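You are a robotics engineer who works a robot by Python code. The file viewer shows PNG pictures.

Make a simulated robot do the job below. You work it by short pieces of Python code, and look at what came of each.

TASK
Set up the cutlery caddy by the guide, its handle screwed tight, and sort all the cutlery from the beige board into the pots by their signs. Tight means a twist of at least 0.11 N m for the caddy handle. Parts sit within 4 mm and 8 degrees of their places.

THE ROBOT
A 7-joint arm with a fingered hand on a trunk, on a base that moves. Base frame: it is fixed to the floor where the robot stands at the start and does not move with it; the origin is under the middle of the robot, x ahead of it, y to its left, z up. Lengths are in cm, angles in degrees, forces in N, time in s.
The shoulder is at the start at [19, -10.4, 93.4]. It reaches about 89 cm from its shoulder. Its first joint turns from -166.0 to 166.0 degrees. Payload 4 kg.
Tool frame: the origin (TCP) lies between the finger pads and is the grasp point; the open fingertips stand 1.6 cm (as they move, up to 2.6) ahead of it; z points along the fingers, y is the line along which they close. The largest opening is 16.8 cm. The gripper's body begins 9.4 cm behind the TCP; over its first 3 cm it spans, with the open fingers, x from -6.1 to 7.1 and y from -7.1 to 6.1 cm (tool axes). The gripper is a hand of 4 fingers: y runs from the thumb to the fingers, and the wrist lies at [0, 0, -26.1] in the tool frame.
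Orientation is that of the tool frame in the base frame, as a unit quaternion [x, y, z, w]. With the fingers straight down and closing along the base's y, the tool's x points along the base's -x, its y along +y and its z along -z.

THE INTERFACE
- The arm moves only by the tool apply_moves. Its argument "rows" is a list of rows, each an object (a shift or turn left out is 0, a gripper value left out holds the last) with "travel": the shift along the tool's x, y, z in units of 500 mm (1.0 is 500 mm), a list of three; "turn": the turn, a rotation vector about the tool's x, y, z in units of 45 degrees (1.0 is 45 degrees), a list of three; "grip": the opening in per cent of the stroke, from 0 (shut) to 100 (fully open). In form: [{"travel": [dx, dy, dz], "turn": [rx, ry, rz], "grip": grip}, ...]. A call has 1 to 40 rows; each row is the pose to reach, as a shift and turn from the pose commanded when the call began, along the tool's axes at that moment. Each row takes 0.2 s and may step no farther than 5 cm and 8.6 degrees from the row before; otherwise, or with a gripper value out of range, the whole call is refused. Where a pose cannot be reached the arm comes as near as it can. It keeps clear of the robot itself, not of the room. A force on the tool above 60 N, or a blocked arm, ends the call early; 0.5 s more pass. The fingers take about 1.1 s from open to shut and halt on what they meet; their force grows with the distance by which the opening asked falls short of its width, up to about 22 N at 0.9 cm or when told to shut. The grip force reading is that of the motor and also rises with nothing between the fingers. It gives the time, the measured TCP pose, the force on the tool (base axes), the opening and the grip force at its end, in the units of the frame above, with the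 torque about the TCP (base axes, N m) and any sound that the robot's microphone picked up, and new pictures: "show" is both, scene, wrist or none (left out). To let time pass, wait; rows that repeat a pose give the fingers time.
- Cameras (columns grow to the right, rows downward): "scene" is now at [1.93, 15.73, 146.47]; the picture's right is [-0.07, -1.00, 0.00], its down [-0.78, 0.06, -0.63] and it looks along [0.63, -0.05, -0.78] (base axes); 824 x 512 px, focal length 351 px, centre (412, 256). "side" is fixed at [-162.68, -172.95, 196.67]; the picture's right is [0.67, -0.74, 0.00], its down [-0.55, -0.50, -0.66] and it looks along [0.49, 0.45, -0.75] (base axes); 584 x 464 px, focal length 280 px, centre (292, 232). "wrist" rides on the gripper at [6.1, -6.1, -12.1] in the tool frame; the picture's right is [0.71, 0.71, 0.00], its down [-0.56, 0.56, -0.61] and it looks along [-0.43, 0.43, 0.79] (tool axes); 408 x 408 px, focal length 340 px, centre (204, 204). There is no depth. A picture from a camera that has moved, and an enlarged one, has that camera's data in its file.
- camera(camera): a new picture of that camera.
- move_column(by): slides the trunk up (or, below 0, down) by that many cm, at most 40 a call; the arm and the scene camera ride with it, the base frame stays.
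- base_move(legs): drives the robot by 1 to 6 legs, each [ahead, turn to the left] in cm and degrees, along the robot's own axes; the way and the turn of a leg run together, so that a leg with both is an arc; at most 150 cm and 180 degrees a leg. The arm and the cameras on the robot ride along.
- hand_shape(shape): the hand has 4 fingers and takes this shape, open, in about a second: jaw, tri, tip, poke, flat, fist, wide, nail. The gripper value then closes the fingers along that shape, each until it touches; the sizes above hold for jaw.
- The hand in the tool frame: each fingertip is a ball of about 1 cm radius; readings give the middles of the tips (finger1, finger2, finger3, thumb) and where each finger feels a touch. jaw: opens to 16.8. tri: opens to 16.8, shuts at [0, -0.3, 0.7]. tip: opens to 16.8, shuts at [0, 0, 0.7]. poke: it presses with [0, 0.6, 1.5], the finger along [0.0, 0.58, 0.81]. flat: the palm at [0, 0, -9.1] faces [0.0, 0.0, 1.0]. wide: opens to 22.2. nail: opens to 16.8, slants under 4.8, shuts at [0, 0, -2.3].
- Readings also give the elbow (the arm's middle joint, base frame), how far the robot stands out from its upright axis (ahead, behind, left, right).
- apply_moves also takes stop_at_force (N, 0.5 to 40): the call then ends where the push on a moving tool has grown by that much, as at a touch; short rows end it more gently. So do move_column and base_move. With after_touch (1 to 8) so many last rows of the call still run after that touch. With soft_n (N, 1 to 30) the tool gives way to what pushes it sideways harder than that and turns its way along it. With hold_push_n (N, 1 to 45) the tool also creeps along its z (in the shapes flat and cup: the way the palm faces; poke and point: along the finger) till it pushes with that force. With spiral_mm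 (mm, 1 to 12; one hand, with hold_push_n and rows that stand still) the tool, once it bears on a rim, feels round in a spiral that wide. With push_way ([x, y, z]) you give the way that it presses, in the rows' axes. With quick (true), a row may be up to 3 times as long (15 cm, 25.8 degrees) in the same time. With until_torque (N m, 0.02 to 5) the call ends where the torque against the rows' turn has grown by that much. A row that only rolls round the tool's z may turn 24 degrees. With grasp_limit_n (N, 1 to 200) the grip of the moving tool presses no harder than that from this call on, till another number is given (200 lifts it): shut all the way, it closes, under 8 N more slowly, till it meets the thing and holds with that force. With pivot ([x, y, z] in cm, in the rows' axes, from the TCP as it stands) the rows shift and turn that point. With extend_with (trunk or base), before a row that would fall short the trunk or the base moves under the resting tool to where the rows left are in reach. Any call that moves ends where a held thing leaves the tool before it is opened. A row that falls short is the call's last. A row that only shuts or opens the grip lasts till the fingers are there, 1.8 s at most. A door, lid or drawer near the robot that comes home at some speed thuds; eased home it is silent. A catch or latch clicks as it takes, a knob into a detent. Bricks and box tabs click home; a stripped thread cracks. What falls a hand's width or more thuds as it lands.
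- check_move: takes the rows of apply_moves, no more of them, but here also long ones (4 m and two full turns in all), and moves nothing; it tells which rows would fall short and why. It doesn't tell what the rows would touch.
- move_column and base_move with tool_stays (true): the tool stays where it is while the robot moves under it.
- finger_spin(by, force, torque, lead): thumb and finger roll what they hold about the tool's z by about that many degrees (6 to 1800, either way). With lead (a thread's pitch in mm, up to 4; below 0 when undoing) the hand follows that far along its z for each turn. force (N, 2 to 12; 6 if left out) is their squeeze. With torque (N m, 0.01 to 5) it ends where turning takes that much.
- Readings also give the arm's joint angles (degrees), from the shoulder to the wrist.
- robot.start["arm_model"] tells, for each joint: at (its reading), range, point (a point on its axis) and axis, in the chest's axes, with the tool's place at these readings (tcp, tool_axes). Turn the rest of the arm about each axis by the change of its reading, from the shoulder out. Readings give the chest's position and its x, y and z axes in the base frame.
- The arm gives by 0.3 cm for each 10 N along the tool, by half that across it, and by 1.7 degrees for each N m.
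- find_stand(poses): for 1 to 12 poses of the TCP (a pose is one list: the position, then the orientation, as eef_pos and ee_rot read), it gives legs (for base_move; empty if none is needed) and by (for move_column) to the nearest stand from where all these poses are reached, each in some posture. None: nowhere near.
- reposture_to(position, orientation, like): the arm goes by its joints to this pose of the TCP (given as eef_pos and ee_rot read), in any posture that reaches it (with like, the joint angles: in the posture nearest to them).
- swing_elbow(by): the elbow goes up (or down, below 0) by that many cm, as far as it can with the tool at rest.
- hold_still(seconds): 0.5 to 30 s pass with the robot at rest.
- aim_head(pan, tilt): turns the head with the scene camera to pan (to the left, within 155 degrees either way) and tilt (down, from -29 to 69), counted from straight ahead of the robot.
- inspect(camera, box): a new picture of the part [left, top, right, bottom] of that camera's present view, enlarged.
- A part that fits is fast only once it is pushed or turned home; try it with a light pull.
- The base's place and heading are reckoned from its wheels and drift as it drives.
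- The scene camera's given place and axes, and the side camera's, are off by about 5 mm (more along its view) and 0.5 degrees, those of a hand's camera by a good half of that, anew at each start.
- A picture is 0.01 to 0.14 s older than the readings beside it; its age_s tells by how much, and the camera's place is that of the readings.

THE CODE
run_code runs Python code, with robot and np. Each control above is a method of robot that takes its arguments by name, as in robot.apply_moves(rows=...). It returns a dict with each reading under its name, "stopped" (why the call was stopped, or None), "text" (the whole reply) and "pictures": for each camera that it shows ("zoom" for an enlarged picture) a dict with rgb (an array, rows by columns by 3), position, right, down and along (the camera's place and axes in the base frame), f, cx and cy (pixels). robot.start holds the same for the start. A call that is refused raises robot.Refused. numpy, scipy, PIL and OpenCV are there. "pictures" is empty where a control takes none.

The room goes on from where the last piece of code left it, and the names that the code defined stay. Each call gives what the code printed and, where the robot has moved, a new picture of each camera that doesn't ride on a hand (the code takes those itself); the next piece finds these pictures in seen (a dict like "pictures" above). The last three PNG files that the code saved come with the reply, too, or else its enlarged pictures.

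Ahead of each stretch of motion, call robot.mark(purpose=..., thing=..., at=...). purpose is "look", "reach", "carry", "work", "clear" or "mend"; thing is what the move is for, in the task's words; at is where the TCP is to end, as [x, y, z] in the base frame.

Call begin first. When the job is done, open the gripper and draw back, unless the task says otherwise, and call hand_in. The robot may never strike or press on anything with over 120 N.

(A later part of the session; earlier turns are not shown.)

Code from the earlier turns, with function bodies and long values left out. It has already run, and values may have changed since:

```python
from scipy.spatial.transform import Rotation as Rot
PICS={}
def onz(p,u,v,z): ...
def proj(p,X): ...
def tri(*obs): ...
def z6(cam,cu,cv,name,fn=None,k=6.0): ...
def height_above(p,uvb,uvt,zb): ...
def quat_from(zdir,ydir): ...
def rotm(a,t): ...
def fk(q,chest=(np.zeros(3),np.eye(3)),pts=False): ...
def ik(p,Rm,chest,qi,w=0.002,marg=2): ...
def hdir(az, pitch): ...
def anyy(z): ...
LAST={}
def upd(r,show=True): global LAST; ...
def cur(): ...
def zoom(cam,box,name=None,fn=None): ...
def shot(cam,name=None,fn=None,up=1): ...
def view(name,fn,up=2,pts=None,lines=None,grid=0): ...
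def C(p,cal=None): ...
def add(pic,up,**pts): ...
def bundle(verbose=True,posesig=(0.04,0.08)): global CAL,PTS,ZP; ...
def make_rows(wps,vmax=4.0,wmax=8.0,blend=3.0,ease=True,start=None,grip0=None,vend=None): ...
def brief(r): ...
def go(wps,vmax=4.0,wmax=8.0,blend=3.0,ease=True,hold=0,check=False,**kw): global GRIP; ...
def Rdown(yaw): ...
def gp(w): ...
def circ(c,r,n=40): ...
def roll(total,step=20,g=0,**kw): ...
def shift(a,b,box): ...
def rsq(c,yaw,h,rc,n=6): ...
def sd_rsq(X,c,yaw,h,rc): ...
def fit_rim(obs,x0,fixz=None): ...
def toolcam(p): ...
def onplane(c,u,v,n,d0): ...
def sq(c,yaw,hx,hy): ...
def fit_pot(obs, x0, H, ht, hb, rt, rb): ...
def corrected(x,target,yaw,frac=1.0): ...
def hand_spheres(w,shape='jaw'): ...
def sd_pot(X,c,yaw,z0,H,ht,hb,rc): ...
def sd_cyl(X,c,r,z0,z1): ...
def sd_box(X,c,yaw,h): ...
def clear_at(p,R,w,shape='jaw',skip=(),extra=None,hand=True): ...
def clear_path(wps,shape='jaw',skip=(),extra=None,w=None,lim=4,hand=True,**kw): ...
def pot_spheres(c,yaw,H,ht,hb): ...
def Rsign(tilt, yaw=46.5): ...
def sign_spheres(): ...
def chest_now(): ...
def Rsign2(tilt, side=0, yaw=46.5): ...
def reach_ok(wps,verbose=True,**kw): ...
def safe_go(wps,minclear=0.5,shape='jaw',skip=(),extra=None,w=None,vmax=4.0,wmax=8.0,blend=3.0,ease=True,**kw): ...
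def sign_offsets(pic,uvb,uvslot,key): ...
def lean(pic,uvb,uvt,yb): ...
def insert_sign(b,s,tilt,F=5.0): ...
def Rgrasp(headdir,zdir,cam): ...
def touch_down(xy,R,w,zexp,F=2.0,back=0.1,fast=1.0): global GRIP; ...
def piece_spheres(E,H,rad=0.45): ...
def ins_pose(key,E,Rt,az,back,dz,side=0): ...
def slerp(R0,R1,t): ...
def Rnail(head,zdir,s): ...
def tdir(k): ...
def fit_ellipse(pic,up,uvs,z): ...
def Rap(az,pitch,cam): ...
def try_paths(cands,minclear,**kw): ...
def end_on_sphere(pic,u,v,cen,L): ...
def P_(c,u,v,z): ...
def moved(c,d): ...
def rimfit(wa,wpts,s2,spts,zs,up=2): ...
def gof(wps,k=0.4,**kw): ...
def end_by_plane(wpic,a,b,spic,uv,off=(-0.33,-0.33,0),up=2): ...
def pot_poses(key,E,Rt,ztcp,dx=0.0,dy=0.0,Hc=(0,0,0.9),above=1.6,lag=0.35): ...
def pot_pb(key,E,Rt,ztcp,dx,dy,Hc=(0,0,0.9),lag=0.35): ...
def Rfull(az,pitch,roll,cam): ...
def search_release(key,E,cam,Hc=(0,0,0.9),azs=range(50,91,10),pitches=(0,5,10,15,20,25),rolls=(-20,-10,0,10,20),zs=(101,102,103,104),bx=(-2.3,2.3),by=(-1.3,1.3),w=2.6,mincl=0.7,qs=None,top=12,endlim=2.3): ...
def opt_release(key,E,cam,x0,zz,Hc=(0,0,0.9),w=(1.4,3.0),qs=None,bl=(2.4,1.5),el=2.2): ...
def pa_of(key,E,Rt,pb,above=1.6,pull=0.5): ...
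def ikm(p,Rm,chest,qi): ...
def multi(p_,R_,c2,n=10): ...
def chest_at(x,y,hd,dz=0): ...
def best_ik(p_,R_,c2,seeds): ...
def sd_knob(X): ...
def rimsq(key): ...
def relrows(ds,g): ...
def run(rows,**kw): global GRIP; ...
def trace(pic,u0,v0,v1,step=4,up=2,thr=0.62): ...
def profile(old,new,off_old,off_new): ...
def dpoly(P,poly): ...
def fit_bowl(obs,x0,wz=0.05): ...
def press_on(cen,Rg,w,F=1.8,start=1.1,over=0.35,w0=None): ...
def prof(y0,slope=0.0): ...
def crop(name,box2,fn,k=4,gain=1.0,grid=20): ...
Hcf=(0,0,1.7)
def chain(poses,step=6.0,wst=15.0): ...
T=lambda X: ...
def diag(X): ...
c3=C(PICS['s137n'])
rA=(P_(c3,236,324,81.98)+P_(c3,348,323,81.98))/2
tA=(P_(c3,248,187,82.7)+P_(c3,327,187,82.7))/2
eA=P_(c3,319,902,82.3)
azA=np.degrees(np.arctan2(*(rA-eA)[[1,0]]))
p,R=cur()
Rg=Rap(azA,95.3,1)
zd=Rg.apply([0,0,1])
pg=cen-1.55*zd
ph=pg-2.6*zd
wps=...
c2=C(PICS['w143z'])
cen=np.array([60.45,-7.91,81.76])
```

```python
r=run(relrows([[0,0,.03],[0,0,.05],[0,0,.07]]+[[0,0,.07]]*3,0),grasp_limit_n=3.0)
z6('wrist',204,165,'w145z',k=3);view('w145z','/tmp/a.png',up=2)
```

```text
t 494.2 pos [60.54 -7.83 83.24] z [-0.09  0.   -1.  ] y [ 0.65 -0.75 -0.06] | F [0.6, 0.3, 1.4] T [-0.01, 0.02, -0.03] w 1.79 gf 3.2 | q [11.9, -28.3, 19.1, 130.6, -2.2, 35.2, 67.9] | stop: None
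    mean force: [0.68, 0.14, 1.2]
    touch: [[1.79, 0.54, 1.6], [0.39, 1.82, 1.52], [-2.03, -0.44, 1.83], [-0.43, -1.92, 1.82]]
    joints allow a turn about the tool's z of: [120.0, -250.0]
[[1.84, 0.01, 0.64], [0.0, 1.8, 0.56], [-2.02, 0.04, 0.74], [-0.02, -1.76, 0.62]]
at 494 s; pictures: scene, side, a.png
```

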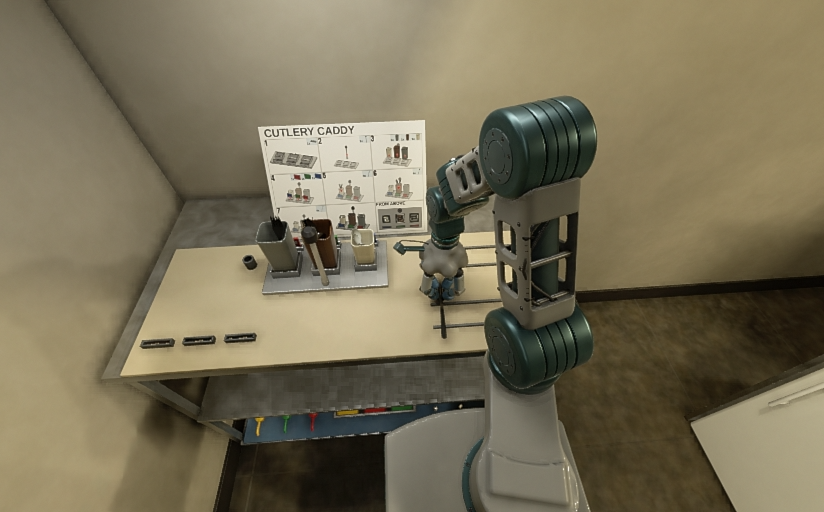

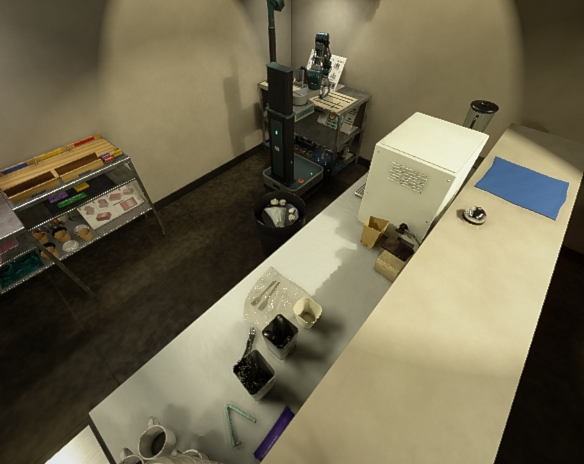

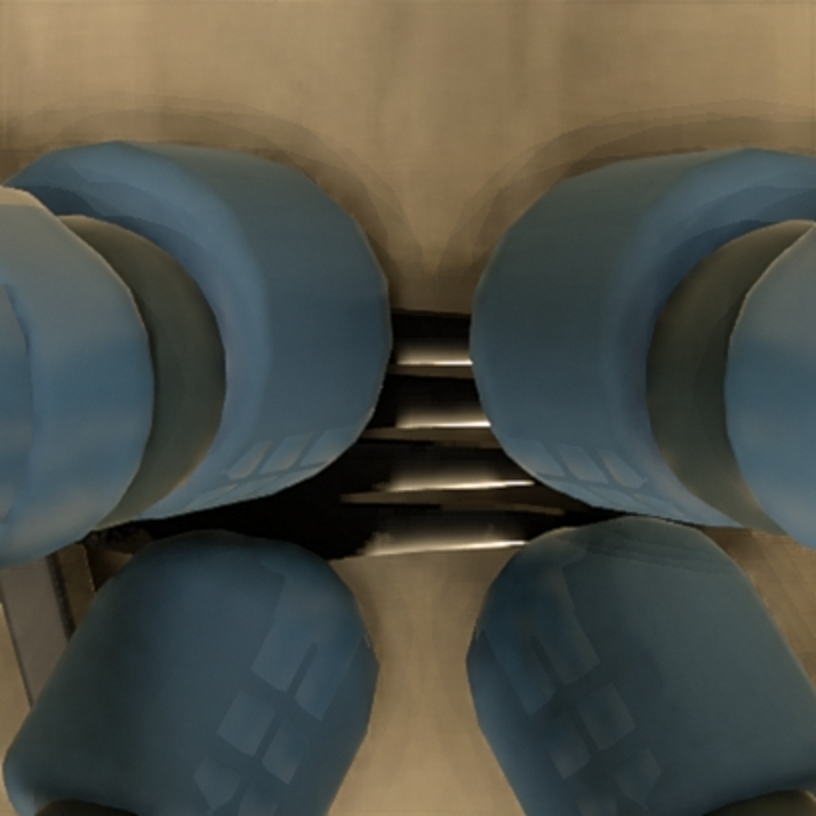

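```python
p,R=cur()
piv=np.array([1.3,1.3,1.8]);ax=np.array([1,-1,0])/np.sqrt(2)
rows=[]
for a,up in[(0.8,0.0),(1.6,0.01),(2.4,0.02),(2.6,0.03),(2.6,0.03)]:
    for sg in(1,-1):
        Q=Rot.from_rotvec(ax*np.radians(a)*sg)
        if Q.apply([-1.3,-1.3,0])[2]>0: break
    t=piv-Q.apply(piv)+[0,0,-up]
    rows.append(dict(travel=(t/50).tolist(),turn=(np.degrees(Q.as_rotvec())/45).tolist(),grip=0))
r=run(rows,grasp_limit_n=3.0)
z6('wrist',204,165,'w146z',k=3);view('w146z','/tmp/a.png',up=2)
```

```text
t 495.5 pos [60.49 -7.75 83.12] z [-0.05  0.   -1.  ] y [ 0.65 -0.76 -0.03] | F [-0.2, -0.7, 0.5] T [-0.01, 0.02, -0.02] w 1.79 gf 2.8 | q [11.8, -29.2, 17.4, 133.2, -1.2, 32.2, 68.4] | stop: None
    touch: [[1.72, 0.32, 1.67], [0.48, 1.75, 1.59], [-2.04, -0.35, 1.71], [-0.35, -1.79, 1.78]]
    joints allow a turn about the tool's z of: [120.0, -250.0]
[[1.84, 0.01, 0.64], [0.0, 1.8, 0.56], [-2.02, 0.04, 0.74], [-0.02, -1.76, 0.62]]
at 495 s; pictures: scene, side, a.png
```

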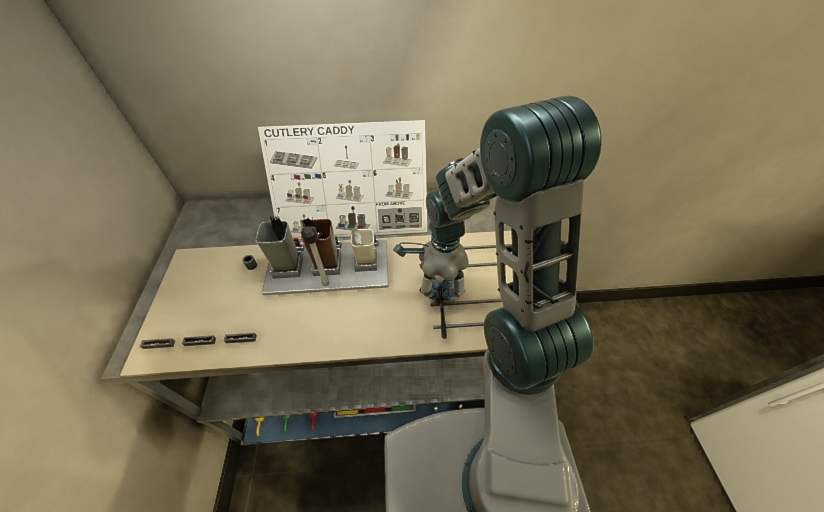

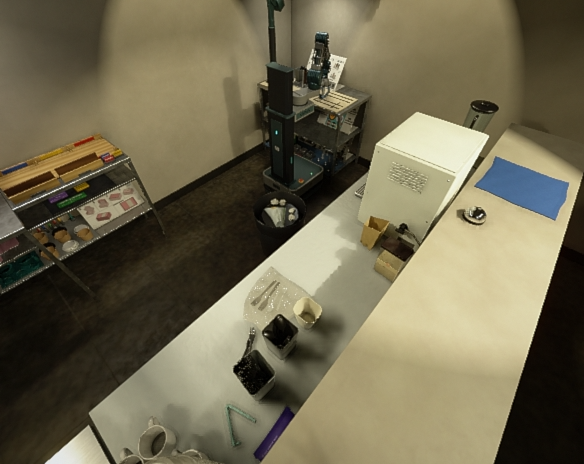

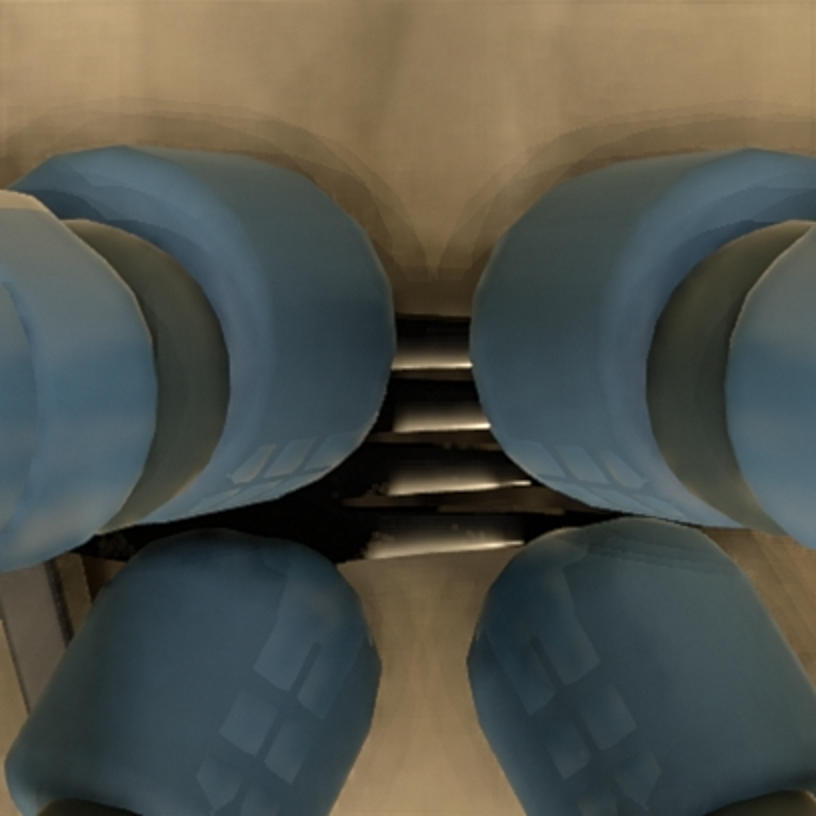

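```python
robot.mark(purpose='carry',thing='fork',at=[68.8,31.8,101.3])
r=run(relrows([[0,0,0.0],[0,0,0.1],[0,0,0.3],[0,0,0.6],[0,0,1.1],[0,0,1.7]],0),grasp_limit_n=5)
z6('scene',445,305,'s147z',k=6);view('s147z','/tmp/c.png',up=2)
```

```text
t 497.0 pos [60.55 -7.81 84.83] z [-0.05  0.   -1.  ] y [ 0.65 -0.76 -0.03] | F [0.0, -0.1, 0.7] T [-0.01, -0.01, 0.0] w 1.65 gf 4.8 | q [11.7, -29.2, 14.0, 133.2, -1.3, 35.4, 68.5] | stop: None
    touch: [[1.77, 0.4, 1.6], [0.35, 1.82, 1.65], [-1.96, -0.46, 1.71], [-0.42, -1.8, 1.69]]
    joints allow a turn about the tool's z of: [120.0, -250.0]
[[1.84, 0.01, 0.64], [-0.03, 1.8, 0.64], [-2.02, 0.04, 0.74], [-0.02, -1.76, 0.62]]
at 497 s; pictures: scene, side, c.png
```

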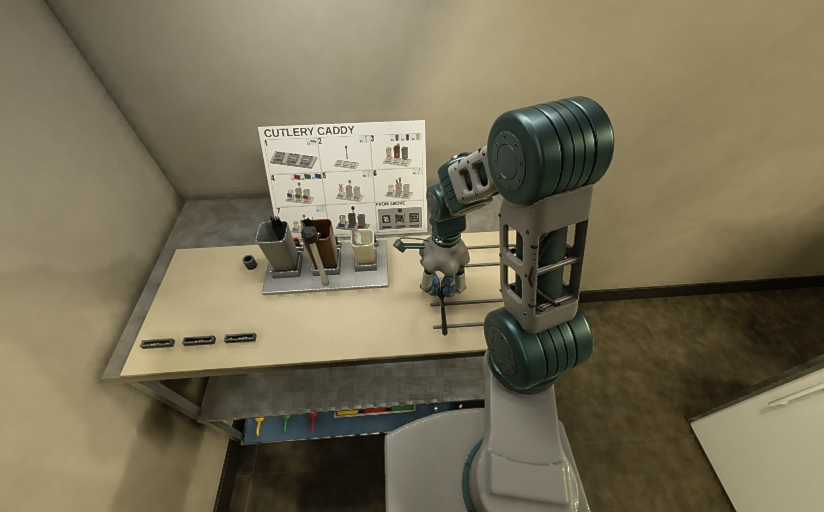

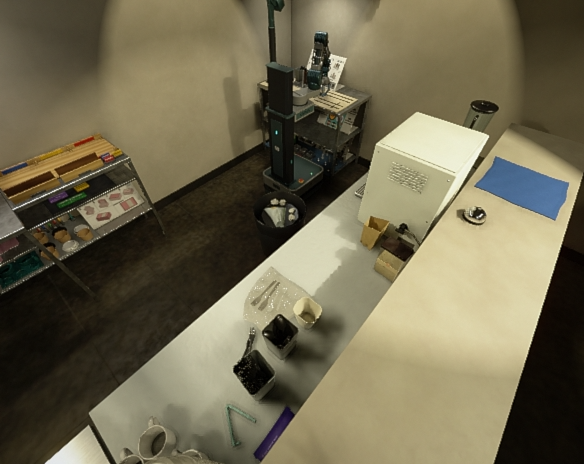

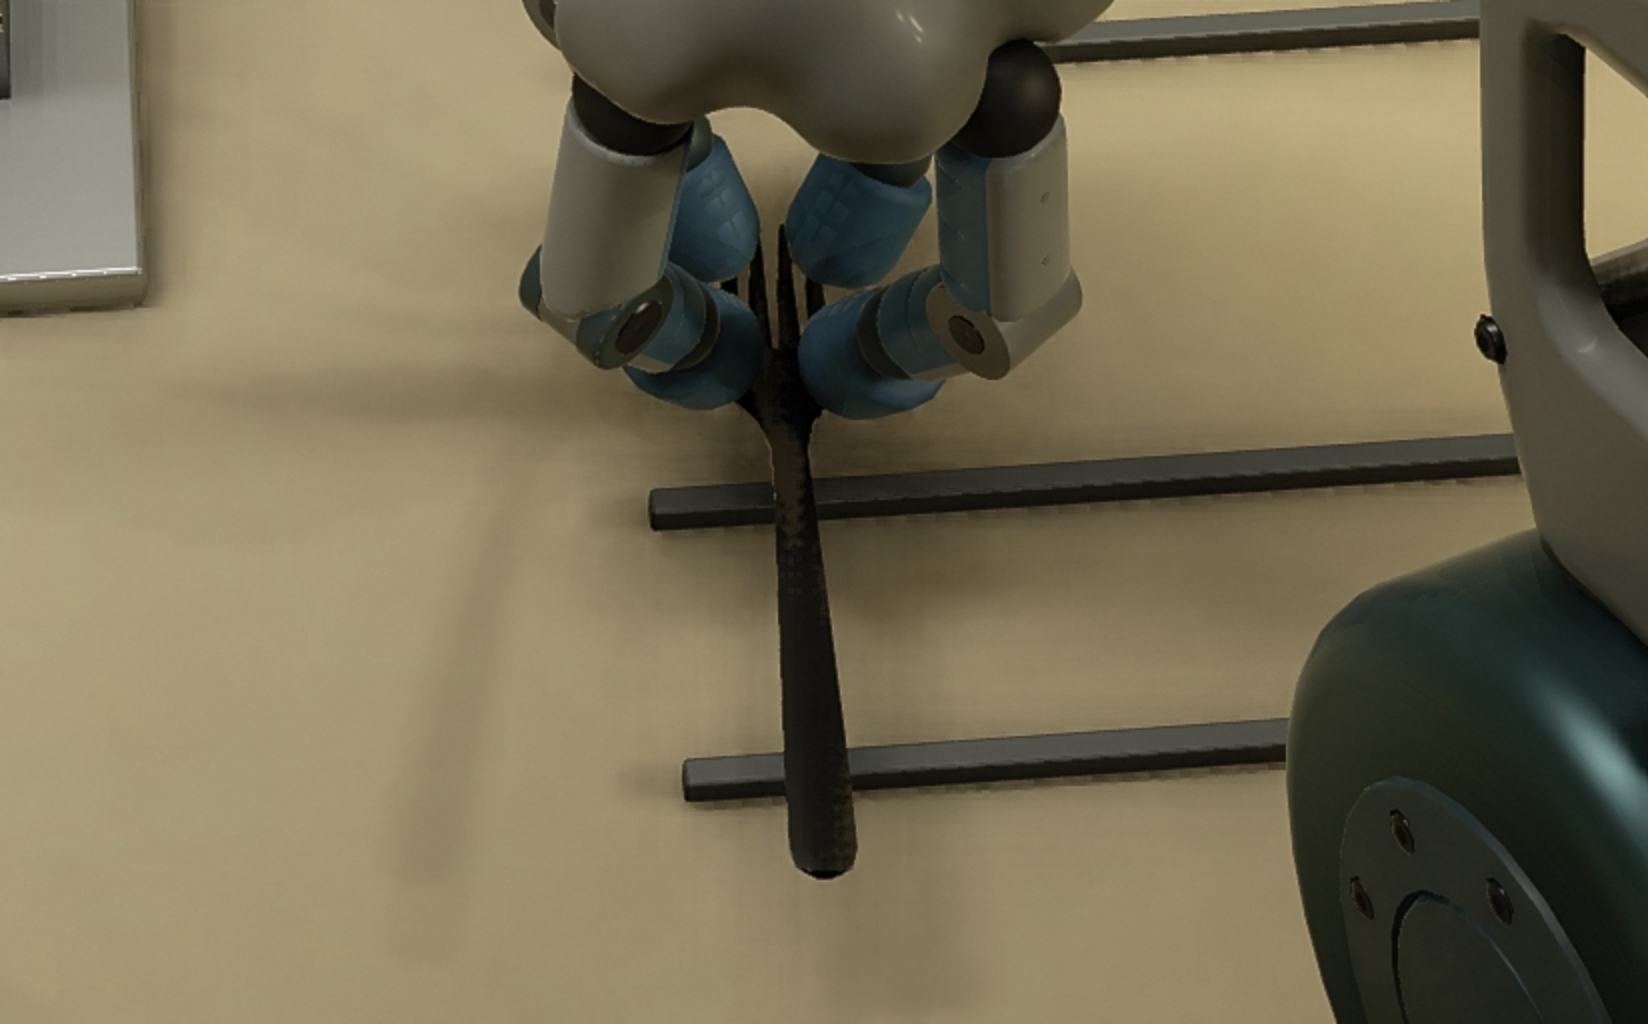

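```python
p,R=cur();root=np.array([-0.38,-0.38,1.72])
sol,D=end_on_sphere('s147z',824/2,878/2,p+R.apply(root),12.8);E=R.inv().apply(sol[0]-p);print(E.round(2))
Rt=Rap(16,7,1)
pa,pb=pot_poses('L',E,Rt,101.4,dx=-0.4,dy=0.9,Hc=Hcf,above=3.0)
print({k:round(v,1) for k,v in clear_at(pb,Rt,2.0).items() if v<3})
ex=piece_spheres(E,np.array(Hcf,float));g=0
wps=[(p+[0.2,0.2,3],R,g,1.5),(np.array([65,-3,99.]),Rap(8,70,1),g,3.0),(np.array([72,9,111.5]),Rap(20,33,1),g,3.0),(np.array([72.5,23,115.]),Rap(18,12,1),g,2.6),(pa+[0.2,-1,1],Rt,g,2.2),(pa,Rt,g,1.0)]
ok=reach_ok(wps+[(pb,Rt,0,3)],wmax=6.5);cl=clear_path(wps,extra=ex,w=1.8,wmax=6.5);print(ok,cl)
if ok and cl>0.5:
    r=go(wps,wmax=6.5)
    z6('scene',275,205,'s148z',k=4);p,R=cur()
    view('s148z','/tmp/a.png',up=2,pts=[p+R.apply(E),p+R.apply(Hcf)])
```

```text
[-9.66 -9.08  0.27]
tilt 13.3 end at release [-1.5  0.4 88.2] pa [ 70.3  32.4 112. ] pb [ 69.2  31.9 101.4]
{'knob': 2.5, 'brown': 2.6, 'grey': 1.3, 'spoons': 2.9, 'forks': 0.2}
25 rows; clearances: {'table': (1.2, 0), 'knob': (3.7, 17), 'grey': (2.9, 24), 'spoons': (3.1, 17), 'forks': (1.0, 24)}
True 1.0
t 502.5 pos [ 69.98  32.44 112.02] z [ 0.95  0.28 -0.12] y [ 0.28 -0.65  0.7 ] | F [-0.6, 0.4, -0.5] T [0.0, 0.05, 0.04] w 1.66 gf 5.2 | q [-39.8, -35.1, 20.8, 119.6, 64.7, -17.7, 89.4] | stop: None
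    touch: [[1.68, 0.43, 1.62], [0.48, 1.86, 1.69], [-1.91, -0.43, 1.73], [-0.35, -1.84, 1.69]]
    joints allow a turn about the tool's z of: [80.0, -260.0]
at 503 s; pictures: scene, side, a.png
```

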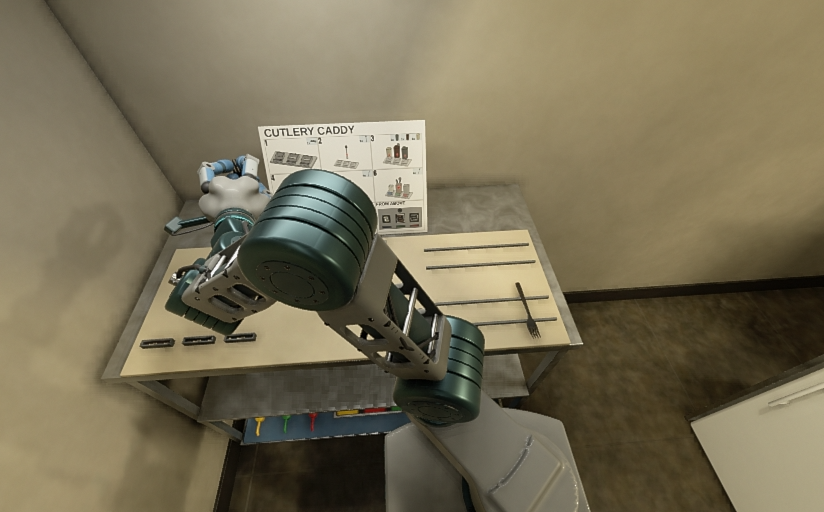

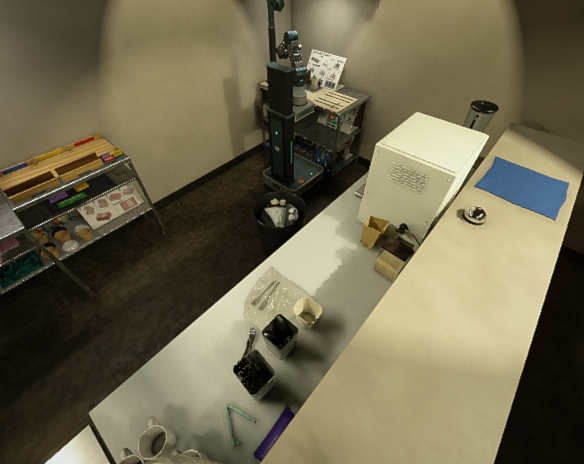

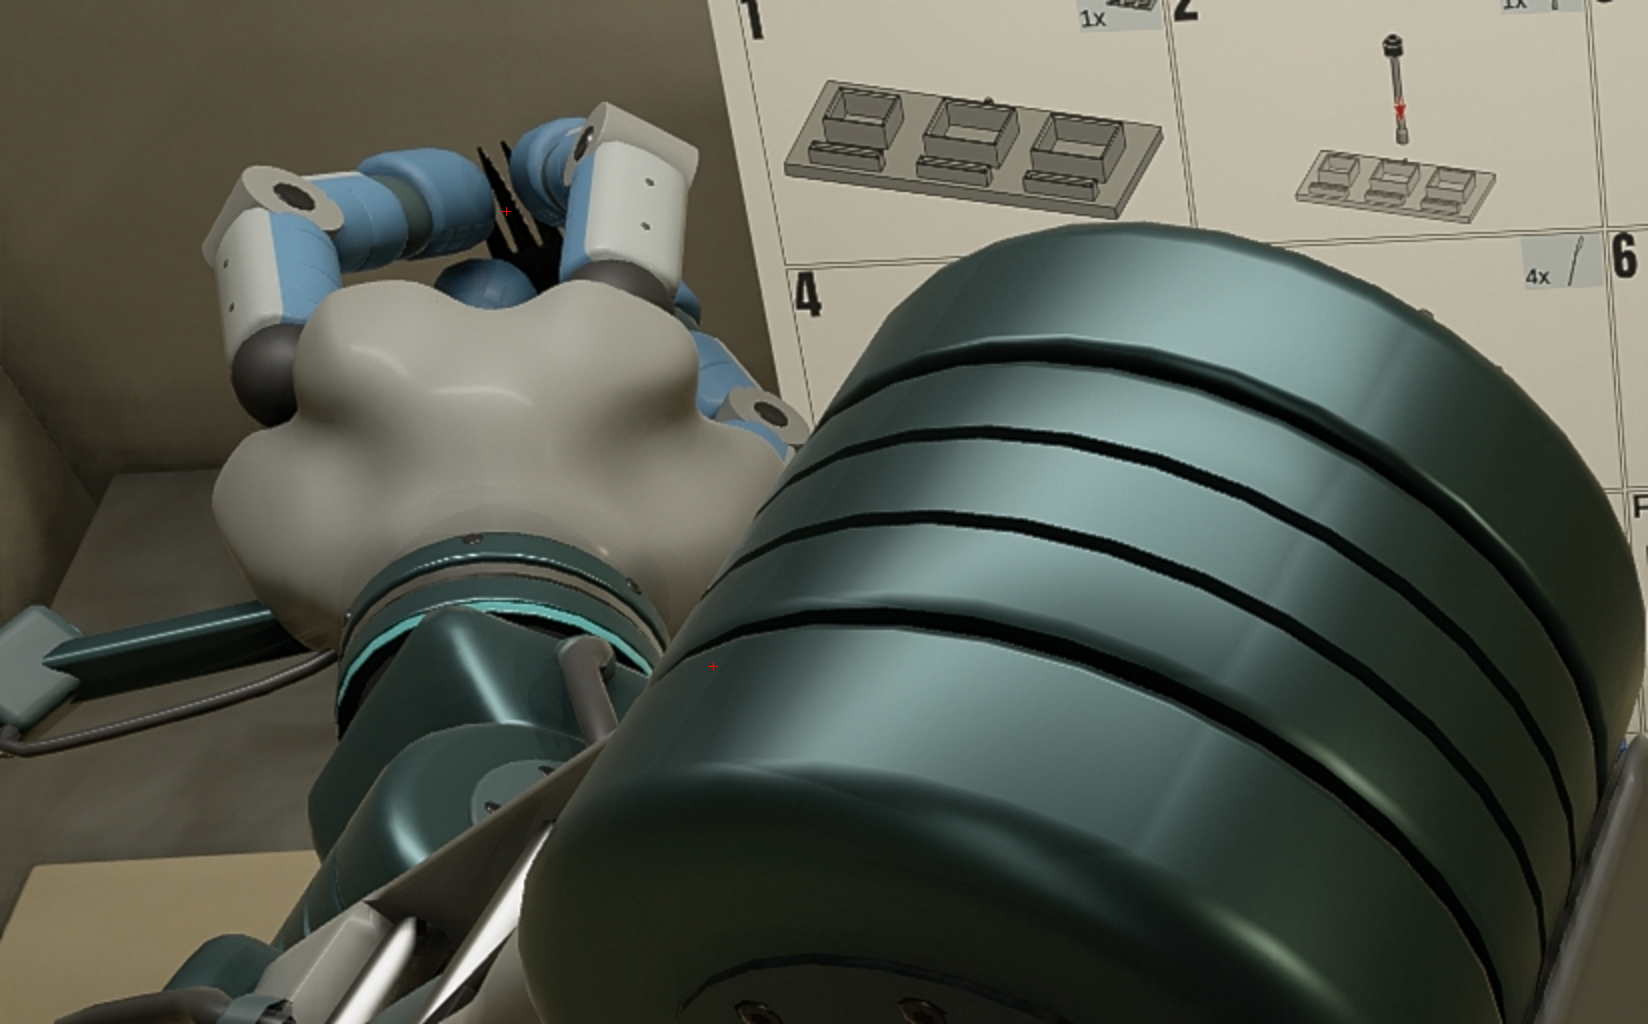

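```python
wps=[(pb,Rt,0,1.2)]
if reach_ok(wps):
    r=go(wps,stop_at_force=2.5)
    if r['stopped'] is None:
        robot.mark(purpose='clear',thing='fork',at=(pb+[-0.5,0,0.7]).tolist())
        r=run(relrows([[0,0,0.1],[-0.15,-0.02,0.3],[-0.35,-0.05,0.5],[-0.5,-0.08,0.7]],gp(3.9)))
shot('wrist','w149','/tmp/c.png',up=2)
z6('scene',520,310,'s149n',k=6);view('s149n','/tmp/a.png',up=2)
```

```text
t 507.2 pos [ 69.21  32.01 101.52] z [ 0.95  0.28 -0.12] y [ 0.28 -0.66  0.7 ] | F [-0.2, 0.7, -0.7] T [0.0, 0.0, -0.01] w 1.66 gf 5.0 | q [-41.4, -34.7, 41.2, 122.6, 74.2, -25.1, 113.8] | stop: None
    touch: [[1.62, 0.41, 1.6], [0.41, 1.87, 1.7], [-2.07, -0.42, 1.82], [-0.4, -1.81, 1.67]]
    joints allow a turn about the tool's z of: [60.0, -280.0]
t 509.0 pos [ 68.64  31.81 101.98] z [ 0.95  0.28 -0.12] y [ 0.28 -0.66  0.7 ] | F [0.2, -0.6, -0.3] T [0.02, -0.01, 0.01] w 4.03 gf 0.1 | q [-41.8, -35.2, 39.5, 123.9, 74.3, -24.2, 113.6] | stop: None
    joints allow a turn about the tool's z of: [60.0, -280.0]
[[2.89, 0.07, 0.57], [-0.01, 2.87, 0.7], [-2.84, 0.0, 0.63], [0.02, -2.87, 0.62]]
at 509 s; pictures: scene, side, c.png, a.png
```

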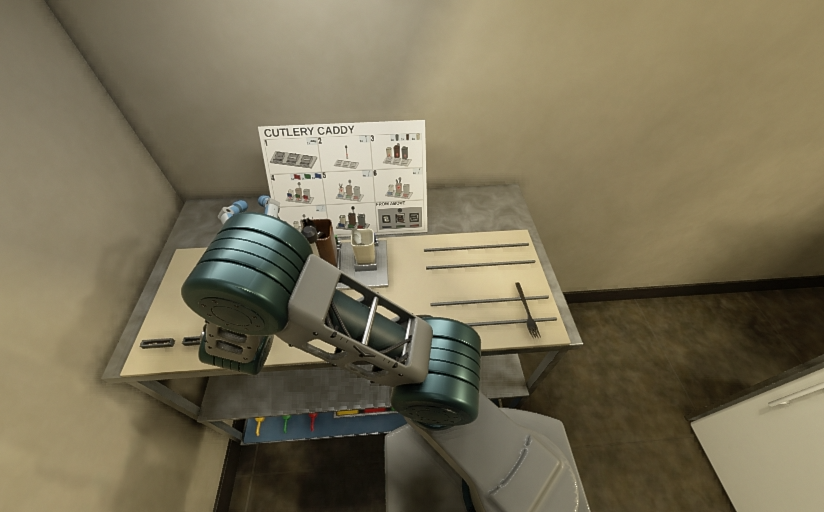

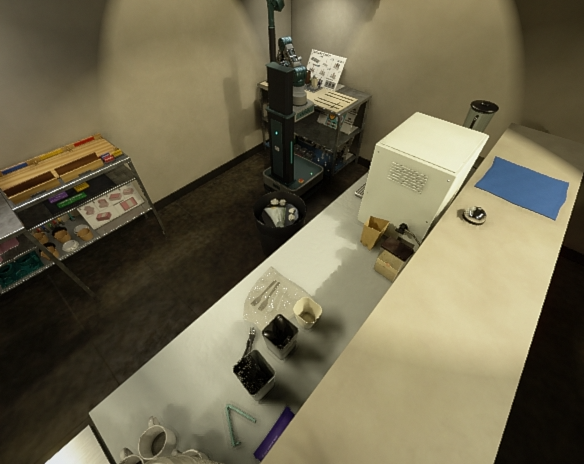

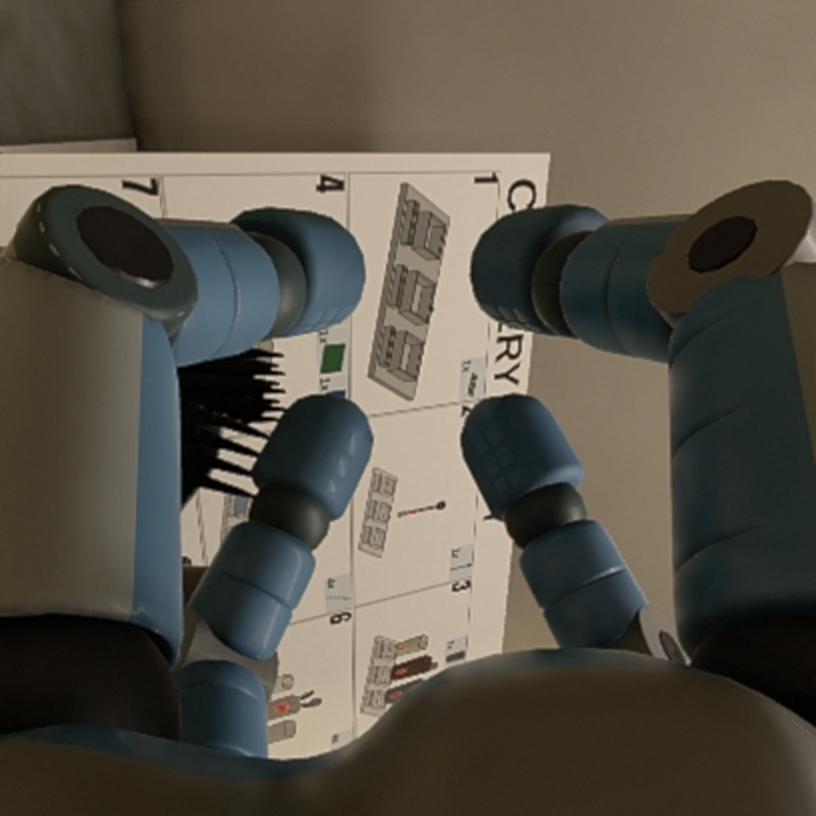

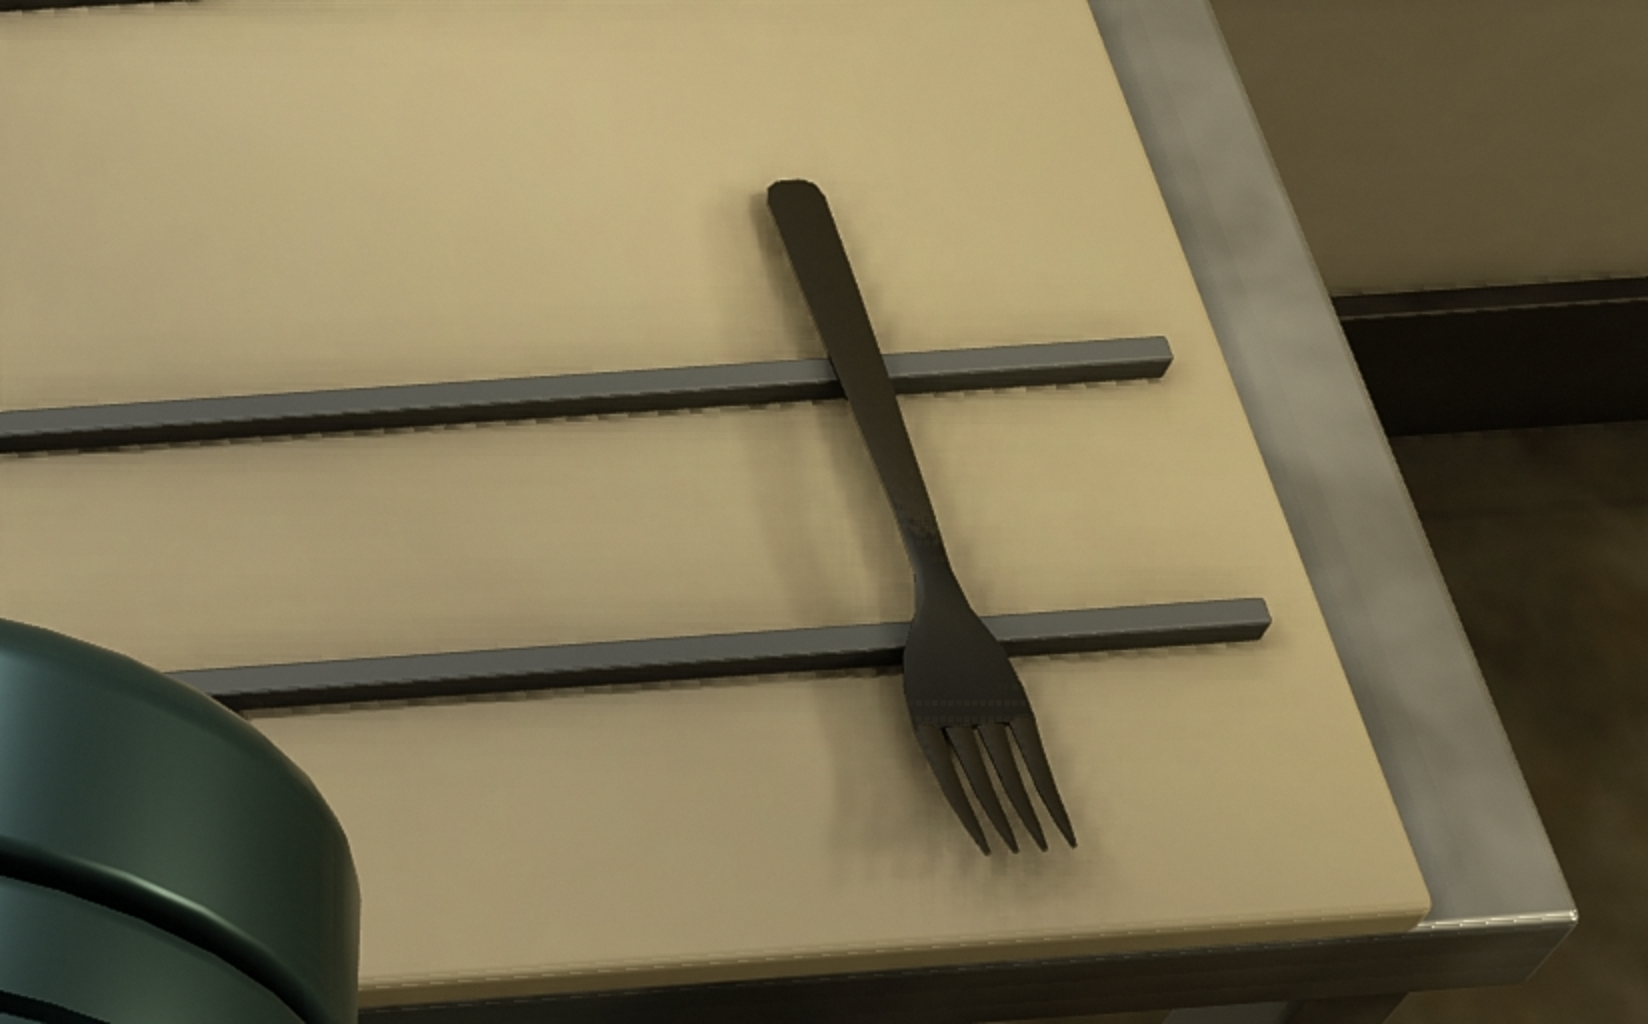

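```python
c3=C(PICS['s149n'])
rD=(P_(c3,916,729,82.06)+P_(c3,1036,720,82.06))/2;tD=(P_(c3,987,852,82.79)+P_(c3,1074,846,82.79))/2;eD=P_(c3,792,180,82.3)
azD=np.degrees(np.arctan2(*(rD-eD)[[1,0]]))%360;print(rD.round(2),tD.round(2),eD.round(2),azD,np.linalg.norm(rD-eD),'rail edge',P_(c3,860,649,81.95).round(2),P_(c3,1050,638,81.95).round(2))
ch=chest_now();p,R=cur();print(LAST['joint angles'])
cen=np.r_[(rD+0.7*hdir(azD,0))[:2],81.78]
for cam in range(4):
    Rg=Rap(azD,95.5,cam);pg=cen-1.55*Rg.apply([0,0,1])
    for q7 in(-100,100):
        q,er=ik(pg,Rg,ch,np.array([40,-20,10,135,0,30,q7],float),marg=2);print('pick',cam,q.round(),round(er,2))
    q,er=ik(pb,Rap(16,7,cam),ch,np.array([-41,-35,41,122,74,-25,114+90*(1-cam)],float),marg=2);print('  rel',cam,q.round(),round(er,2),{k:round(v,1) for k,v in clear_at(pb,Rap(16,7,cam),3.0).items() if v<3})
```

```text
[ 49.75 -27.66  82.06] [ 46.85 -27.7   82.79] [ 62.06 -27.04  82.3 ] 182.8989990151757 12.328195158030221 rail edge [ 51.48 -25.91  81.95] [ 51.54 -29.61  81.95]
[-41.8, -35.2, 39.5, 123.9, 74.3, -24.2, 113.6]
pick 0 [ 76. -80.  10. 145.   0.  20. -42.] 0.0
pick 0 [ 76. -80.  10. 145.   0.  20. -42.] 0.0
  rel 0 [-101.   57.   41.  108.   42.  -43.  170.] 0.01 {'knob': 2.5, 'brown': 2.4, 'grey': 1.1, 'spoons': 2.8, 'forks': -0.1}
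pick 1 [  76.  -80.   10.  145.    0.   20. -132.] 0.0
pick 1 [-21.  82.  10. 145.  -5.  23. 165.] 0.0
  rel 1 [-41. -35.  41. 123.  74. -25. 113.] 0.0 {'knob': 2.5, 'brown': 2.4, 'grey': 1.1, 'spoons': 2.8, 'forks': -0.1}
pick 2 [  73. -122.   21.  145.   19.   15. -170.] 13.6
pick 2 [ 76. -80.  10. 145.   0.  20. 138.] 0.0
  rel 2 [-41. -35.  41. 123.  74. -25.  23.] 0.0 {'knob': 2.5, 'brown': 2.4, 'grey': 1.1, 'spoons': 2.8, 'forks': -0.1}
pick 3 [-21.  82.  10. 145.  -5.  23. -15.] 0.0
pick 3 [ 76. -80.  10. 145.   0.  20.  48.] 0.0
  rel 3 [-41. -35.  41. 123.  74. -25. -67.] 0.0 {'knob': 1.7, 'brown': 2.4, 'grey': 1.1, 'spoons': 2.8, 'forks': -0.1}
at 509 s; pictures: none, as the robot has not moved
```

```python
azD=182.5
def plan(cam,az_in,azs):
    Rg=Rap(azD,95.5,cam);zd=Rg.apply([0,0,1]);pg=cen-1.55*zd;ph=pg-2.6*zd
    P1=[(p+[-0.8,0.2,3.5],Rap(16,10,1)),(np.array([68,27,109.]),Rap(17,22,1)),(np.array([65,10,107.]),Rap(az_in[0],58,1)),(np.array([57,-12,98.]),Rap(az_in[1],85,1)),(ph+[0.5,1.5,4],Rap(az_in[2],90,1)),(pg,Rg)]
    P2=[(pg+[0,0,5],Rg),(np.array([57,-19,94.]),Rap(azs[0],90,cam)),(np.array([64,-8,101.]),Rap(azs[1],78,cam)),(np.array([71,8,111.5]),Rap(azs[2],38,cam)),(np.array([72.5,23,115.]),Rap(18,12,cam)),(pa,Rap(16,7,cam)),(pb,Rap(16,7,cam))]
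    return P1,P2
print('cam2 ccw');P1,P2=plan(2,(0,-50,-82),(250,325,372));chain(P1+P2,step=9,wst=22)
print('cam1 cw');P1,P2=plan(1,(40,110,170),(120,55,25));chain(P1+P2,step=9,wst=22)
print('cam3 ');P1,P2=plan(3,(12,5,2),(250,325,372));chain(P1+P2,step=9,wst=22)
print('cam3 cw');P1,P2=plan(3,(12,5,2),(120,55,25));chain(P1+P2,step=9,wst=22)
```

```text
cam2 ccw
[1, 2, 4, 7, 10, 11, 12, 16, 20, 23, 25, 27, 29]
every row is in reach
fingertips at the last pose, as now bent (base frame): [[69.0, 34.0, 99.4], [69.6, 34.2, 103.5], [70.6, 30.2, 103.5], [70.3, 30.1, 99.4]]
cam1 cw
[1, 2, 4, 8, 11, 12, 13, 16, 19, 22, 24, 26, 28]
every row is in reach
fingertips at the last pose, as now bent (base frame): [[69.5, 34.1, 103.5], [70.7, 30.2, 103.5], [70.2, 30.0, 99.4], [69.1, 34.0, 99.4]]
cam3 
[1, 2, 4, 7, 10, 11, 12, 16, 20, 23, 25, 27, 29]
every row is in reach
fingertips at the last pose, as now bent (base frame): [[70.2, 30.0, 99.4], [69.1, 34.0, 99.4], [69.5, 34.1, 103.5], [70.7, 30.2, 103.5]]
cam3 cw
[1, 2, 4, 7, 10, 11, 12, 15, 18, 21, 23, 25, 27]
would fall short: row 19, 20, 21, 22, 23, 24, 25, 26, 27 (row 19: joint 7 at its end (1 is at the shoulder); short by 5.7 cm and 18.0 degrees; another posture of the arm reaches the last pose; with extend_with the robot looks for a place from which the rows are in reach)
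fingertips at the last pose, as now bent (base frame): [[70.2, 30.0, 99.4], [69.1, 34.0, 99.4], [69.5, 34.1, 103.5], [70.7, 30.2, 103.5]]
at 509 s; pictures: scene, side
```

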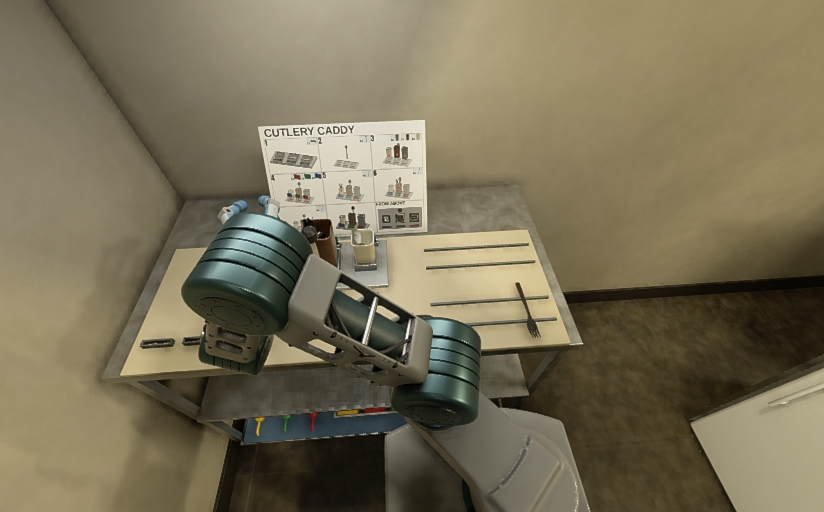

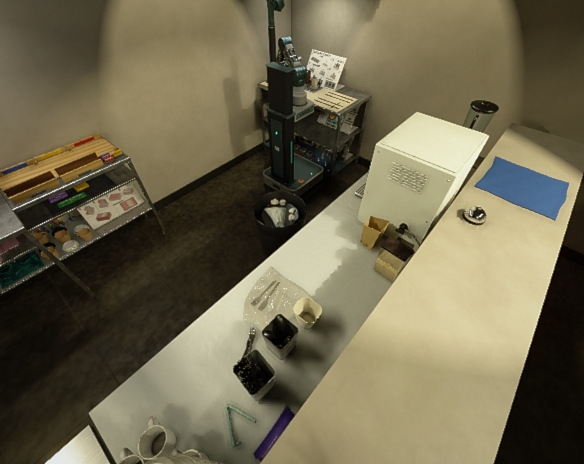

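```python
Rg=Rap(azD,95.5,2);zd=Rg.apply([0,0,1]);pg=cen-1.55*zd;ph=pg-2.6*zd
wps=[(p+[-0.8,0.2,3.5],Rap(16,10,1),gp(3.5),2.0),(np.array([68,27,109.]),Rap(17,22,1),gp(2.85)),(np.array([65,10,107.]),Rap(0,58,1),gp(2.85)),(np.array([57,-12,98.]),Rap(-50,85,1),gp(2.85)),(ph+[0.5,1.5,4],Rap(azD+6,94,2),gp(2.85)),(ph,Rg,gp(2.85),2.0)]
robot.mark(purpose='reach',thing='fork',at=pg.tolist())
r=safe_go(wps,minclear=0.0)
shot('wrist','w150','/tmp/c.png',up=2)
z6('wrist',204,150,'w150z',k=3);view('w150z','/tmp/a.png',up=2)
z6('scene',312,235,'s150z',k=6);view('s150z','/tmp/b.png',up=2)
print(ph)
```

```text
24 rows; clearances: {'table': (2.8, 23), 'rod': (3.7, 0), 'knob': (2.1, 3), 'brown': (2.9, 0), 'grey': (2.0, 0), 'spoons': (3.0, 0), 'forks': (0.7, 0)}
t 514.7 pos [ 48.49 -27.85  86.09] z [ 0.1  0.  -1. ] y [-0.67 -0.74 -0.07] | F [0.1, 0.5, 0.0] T [0.02, 0.05, 0.01] w 2.96 gf 0.0 | q [71.7, -75.6, 0.9, 147.8, 0.4, 25.7, 137.5] | stop: None
    joints allow a turn about the tool's z of: [30.0, -310.0]
[ 48.65 -27.72  85.91]
at 515 s; pictures: scene, side, c.png, a.png, b.png
```

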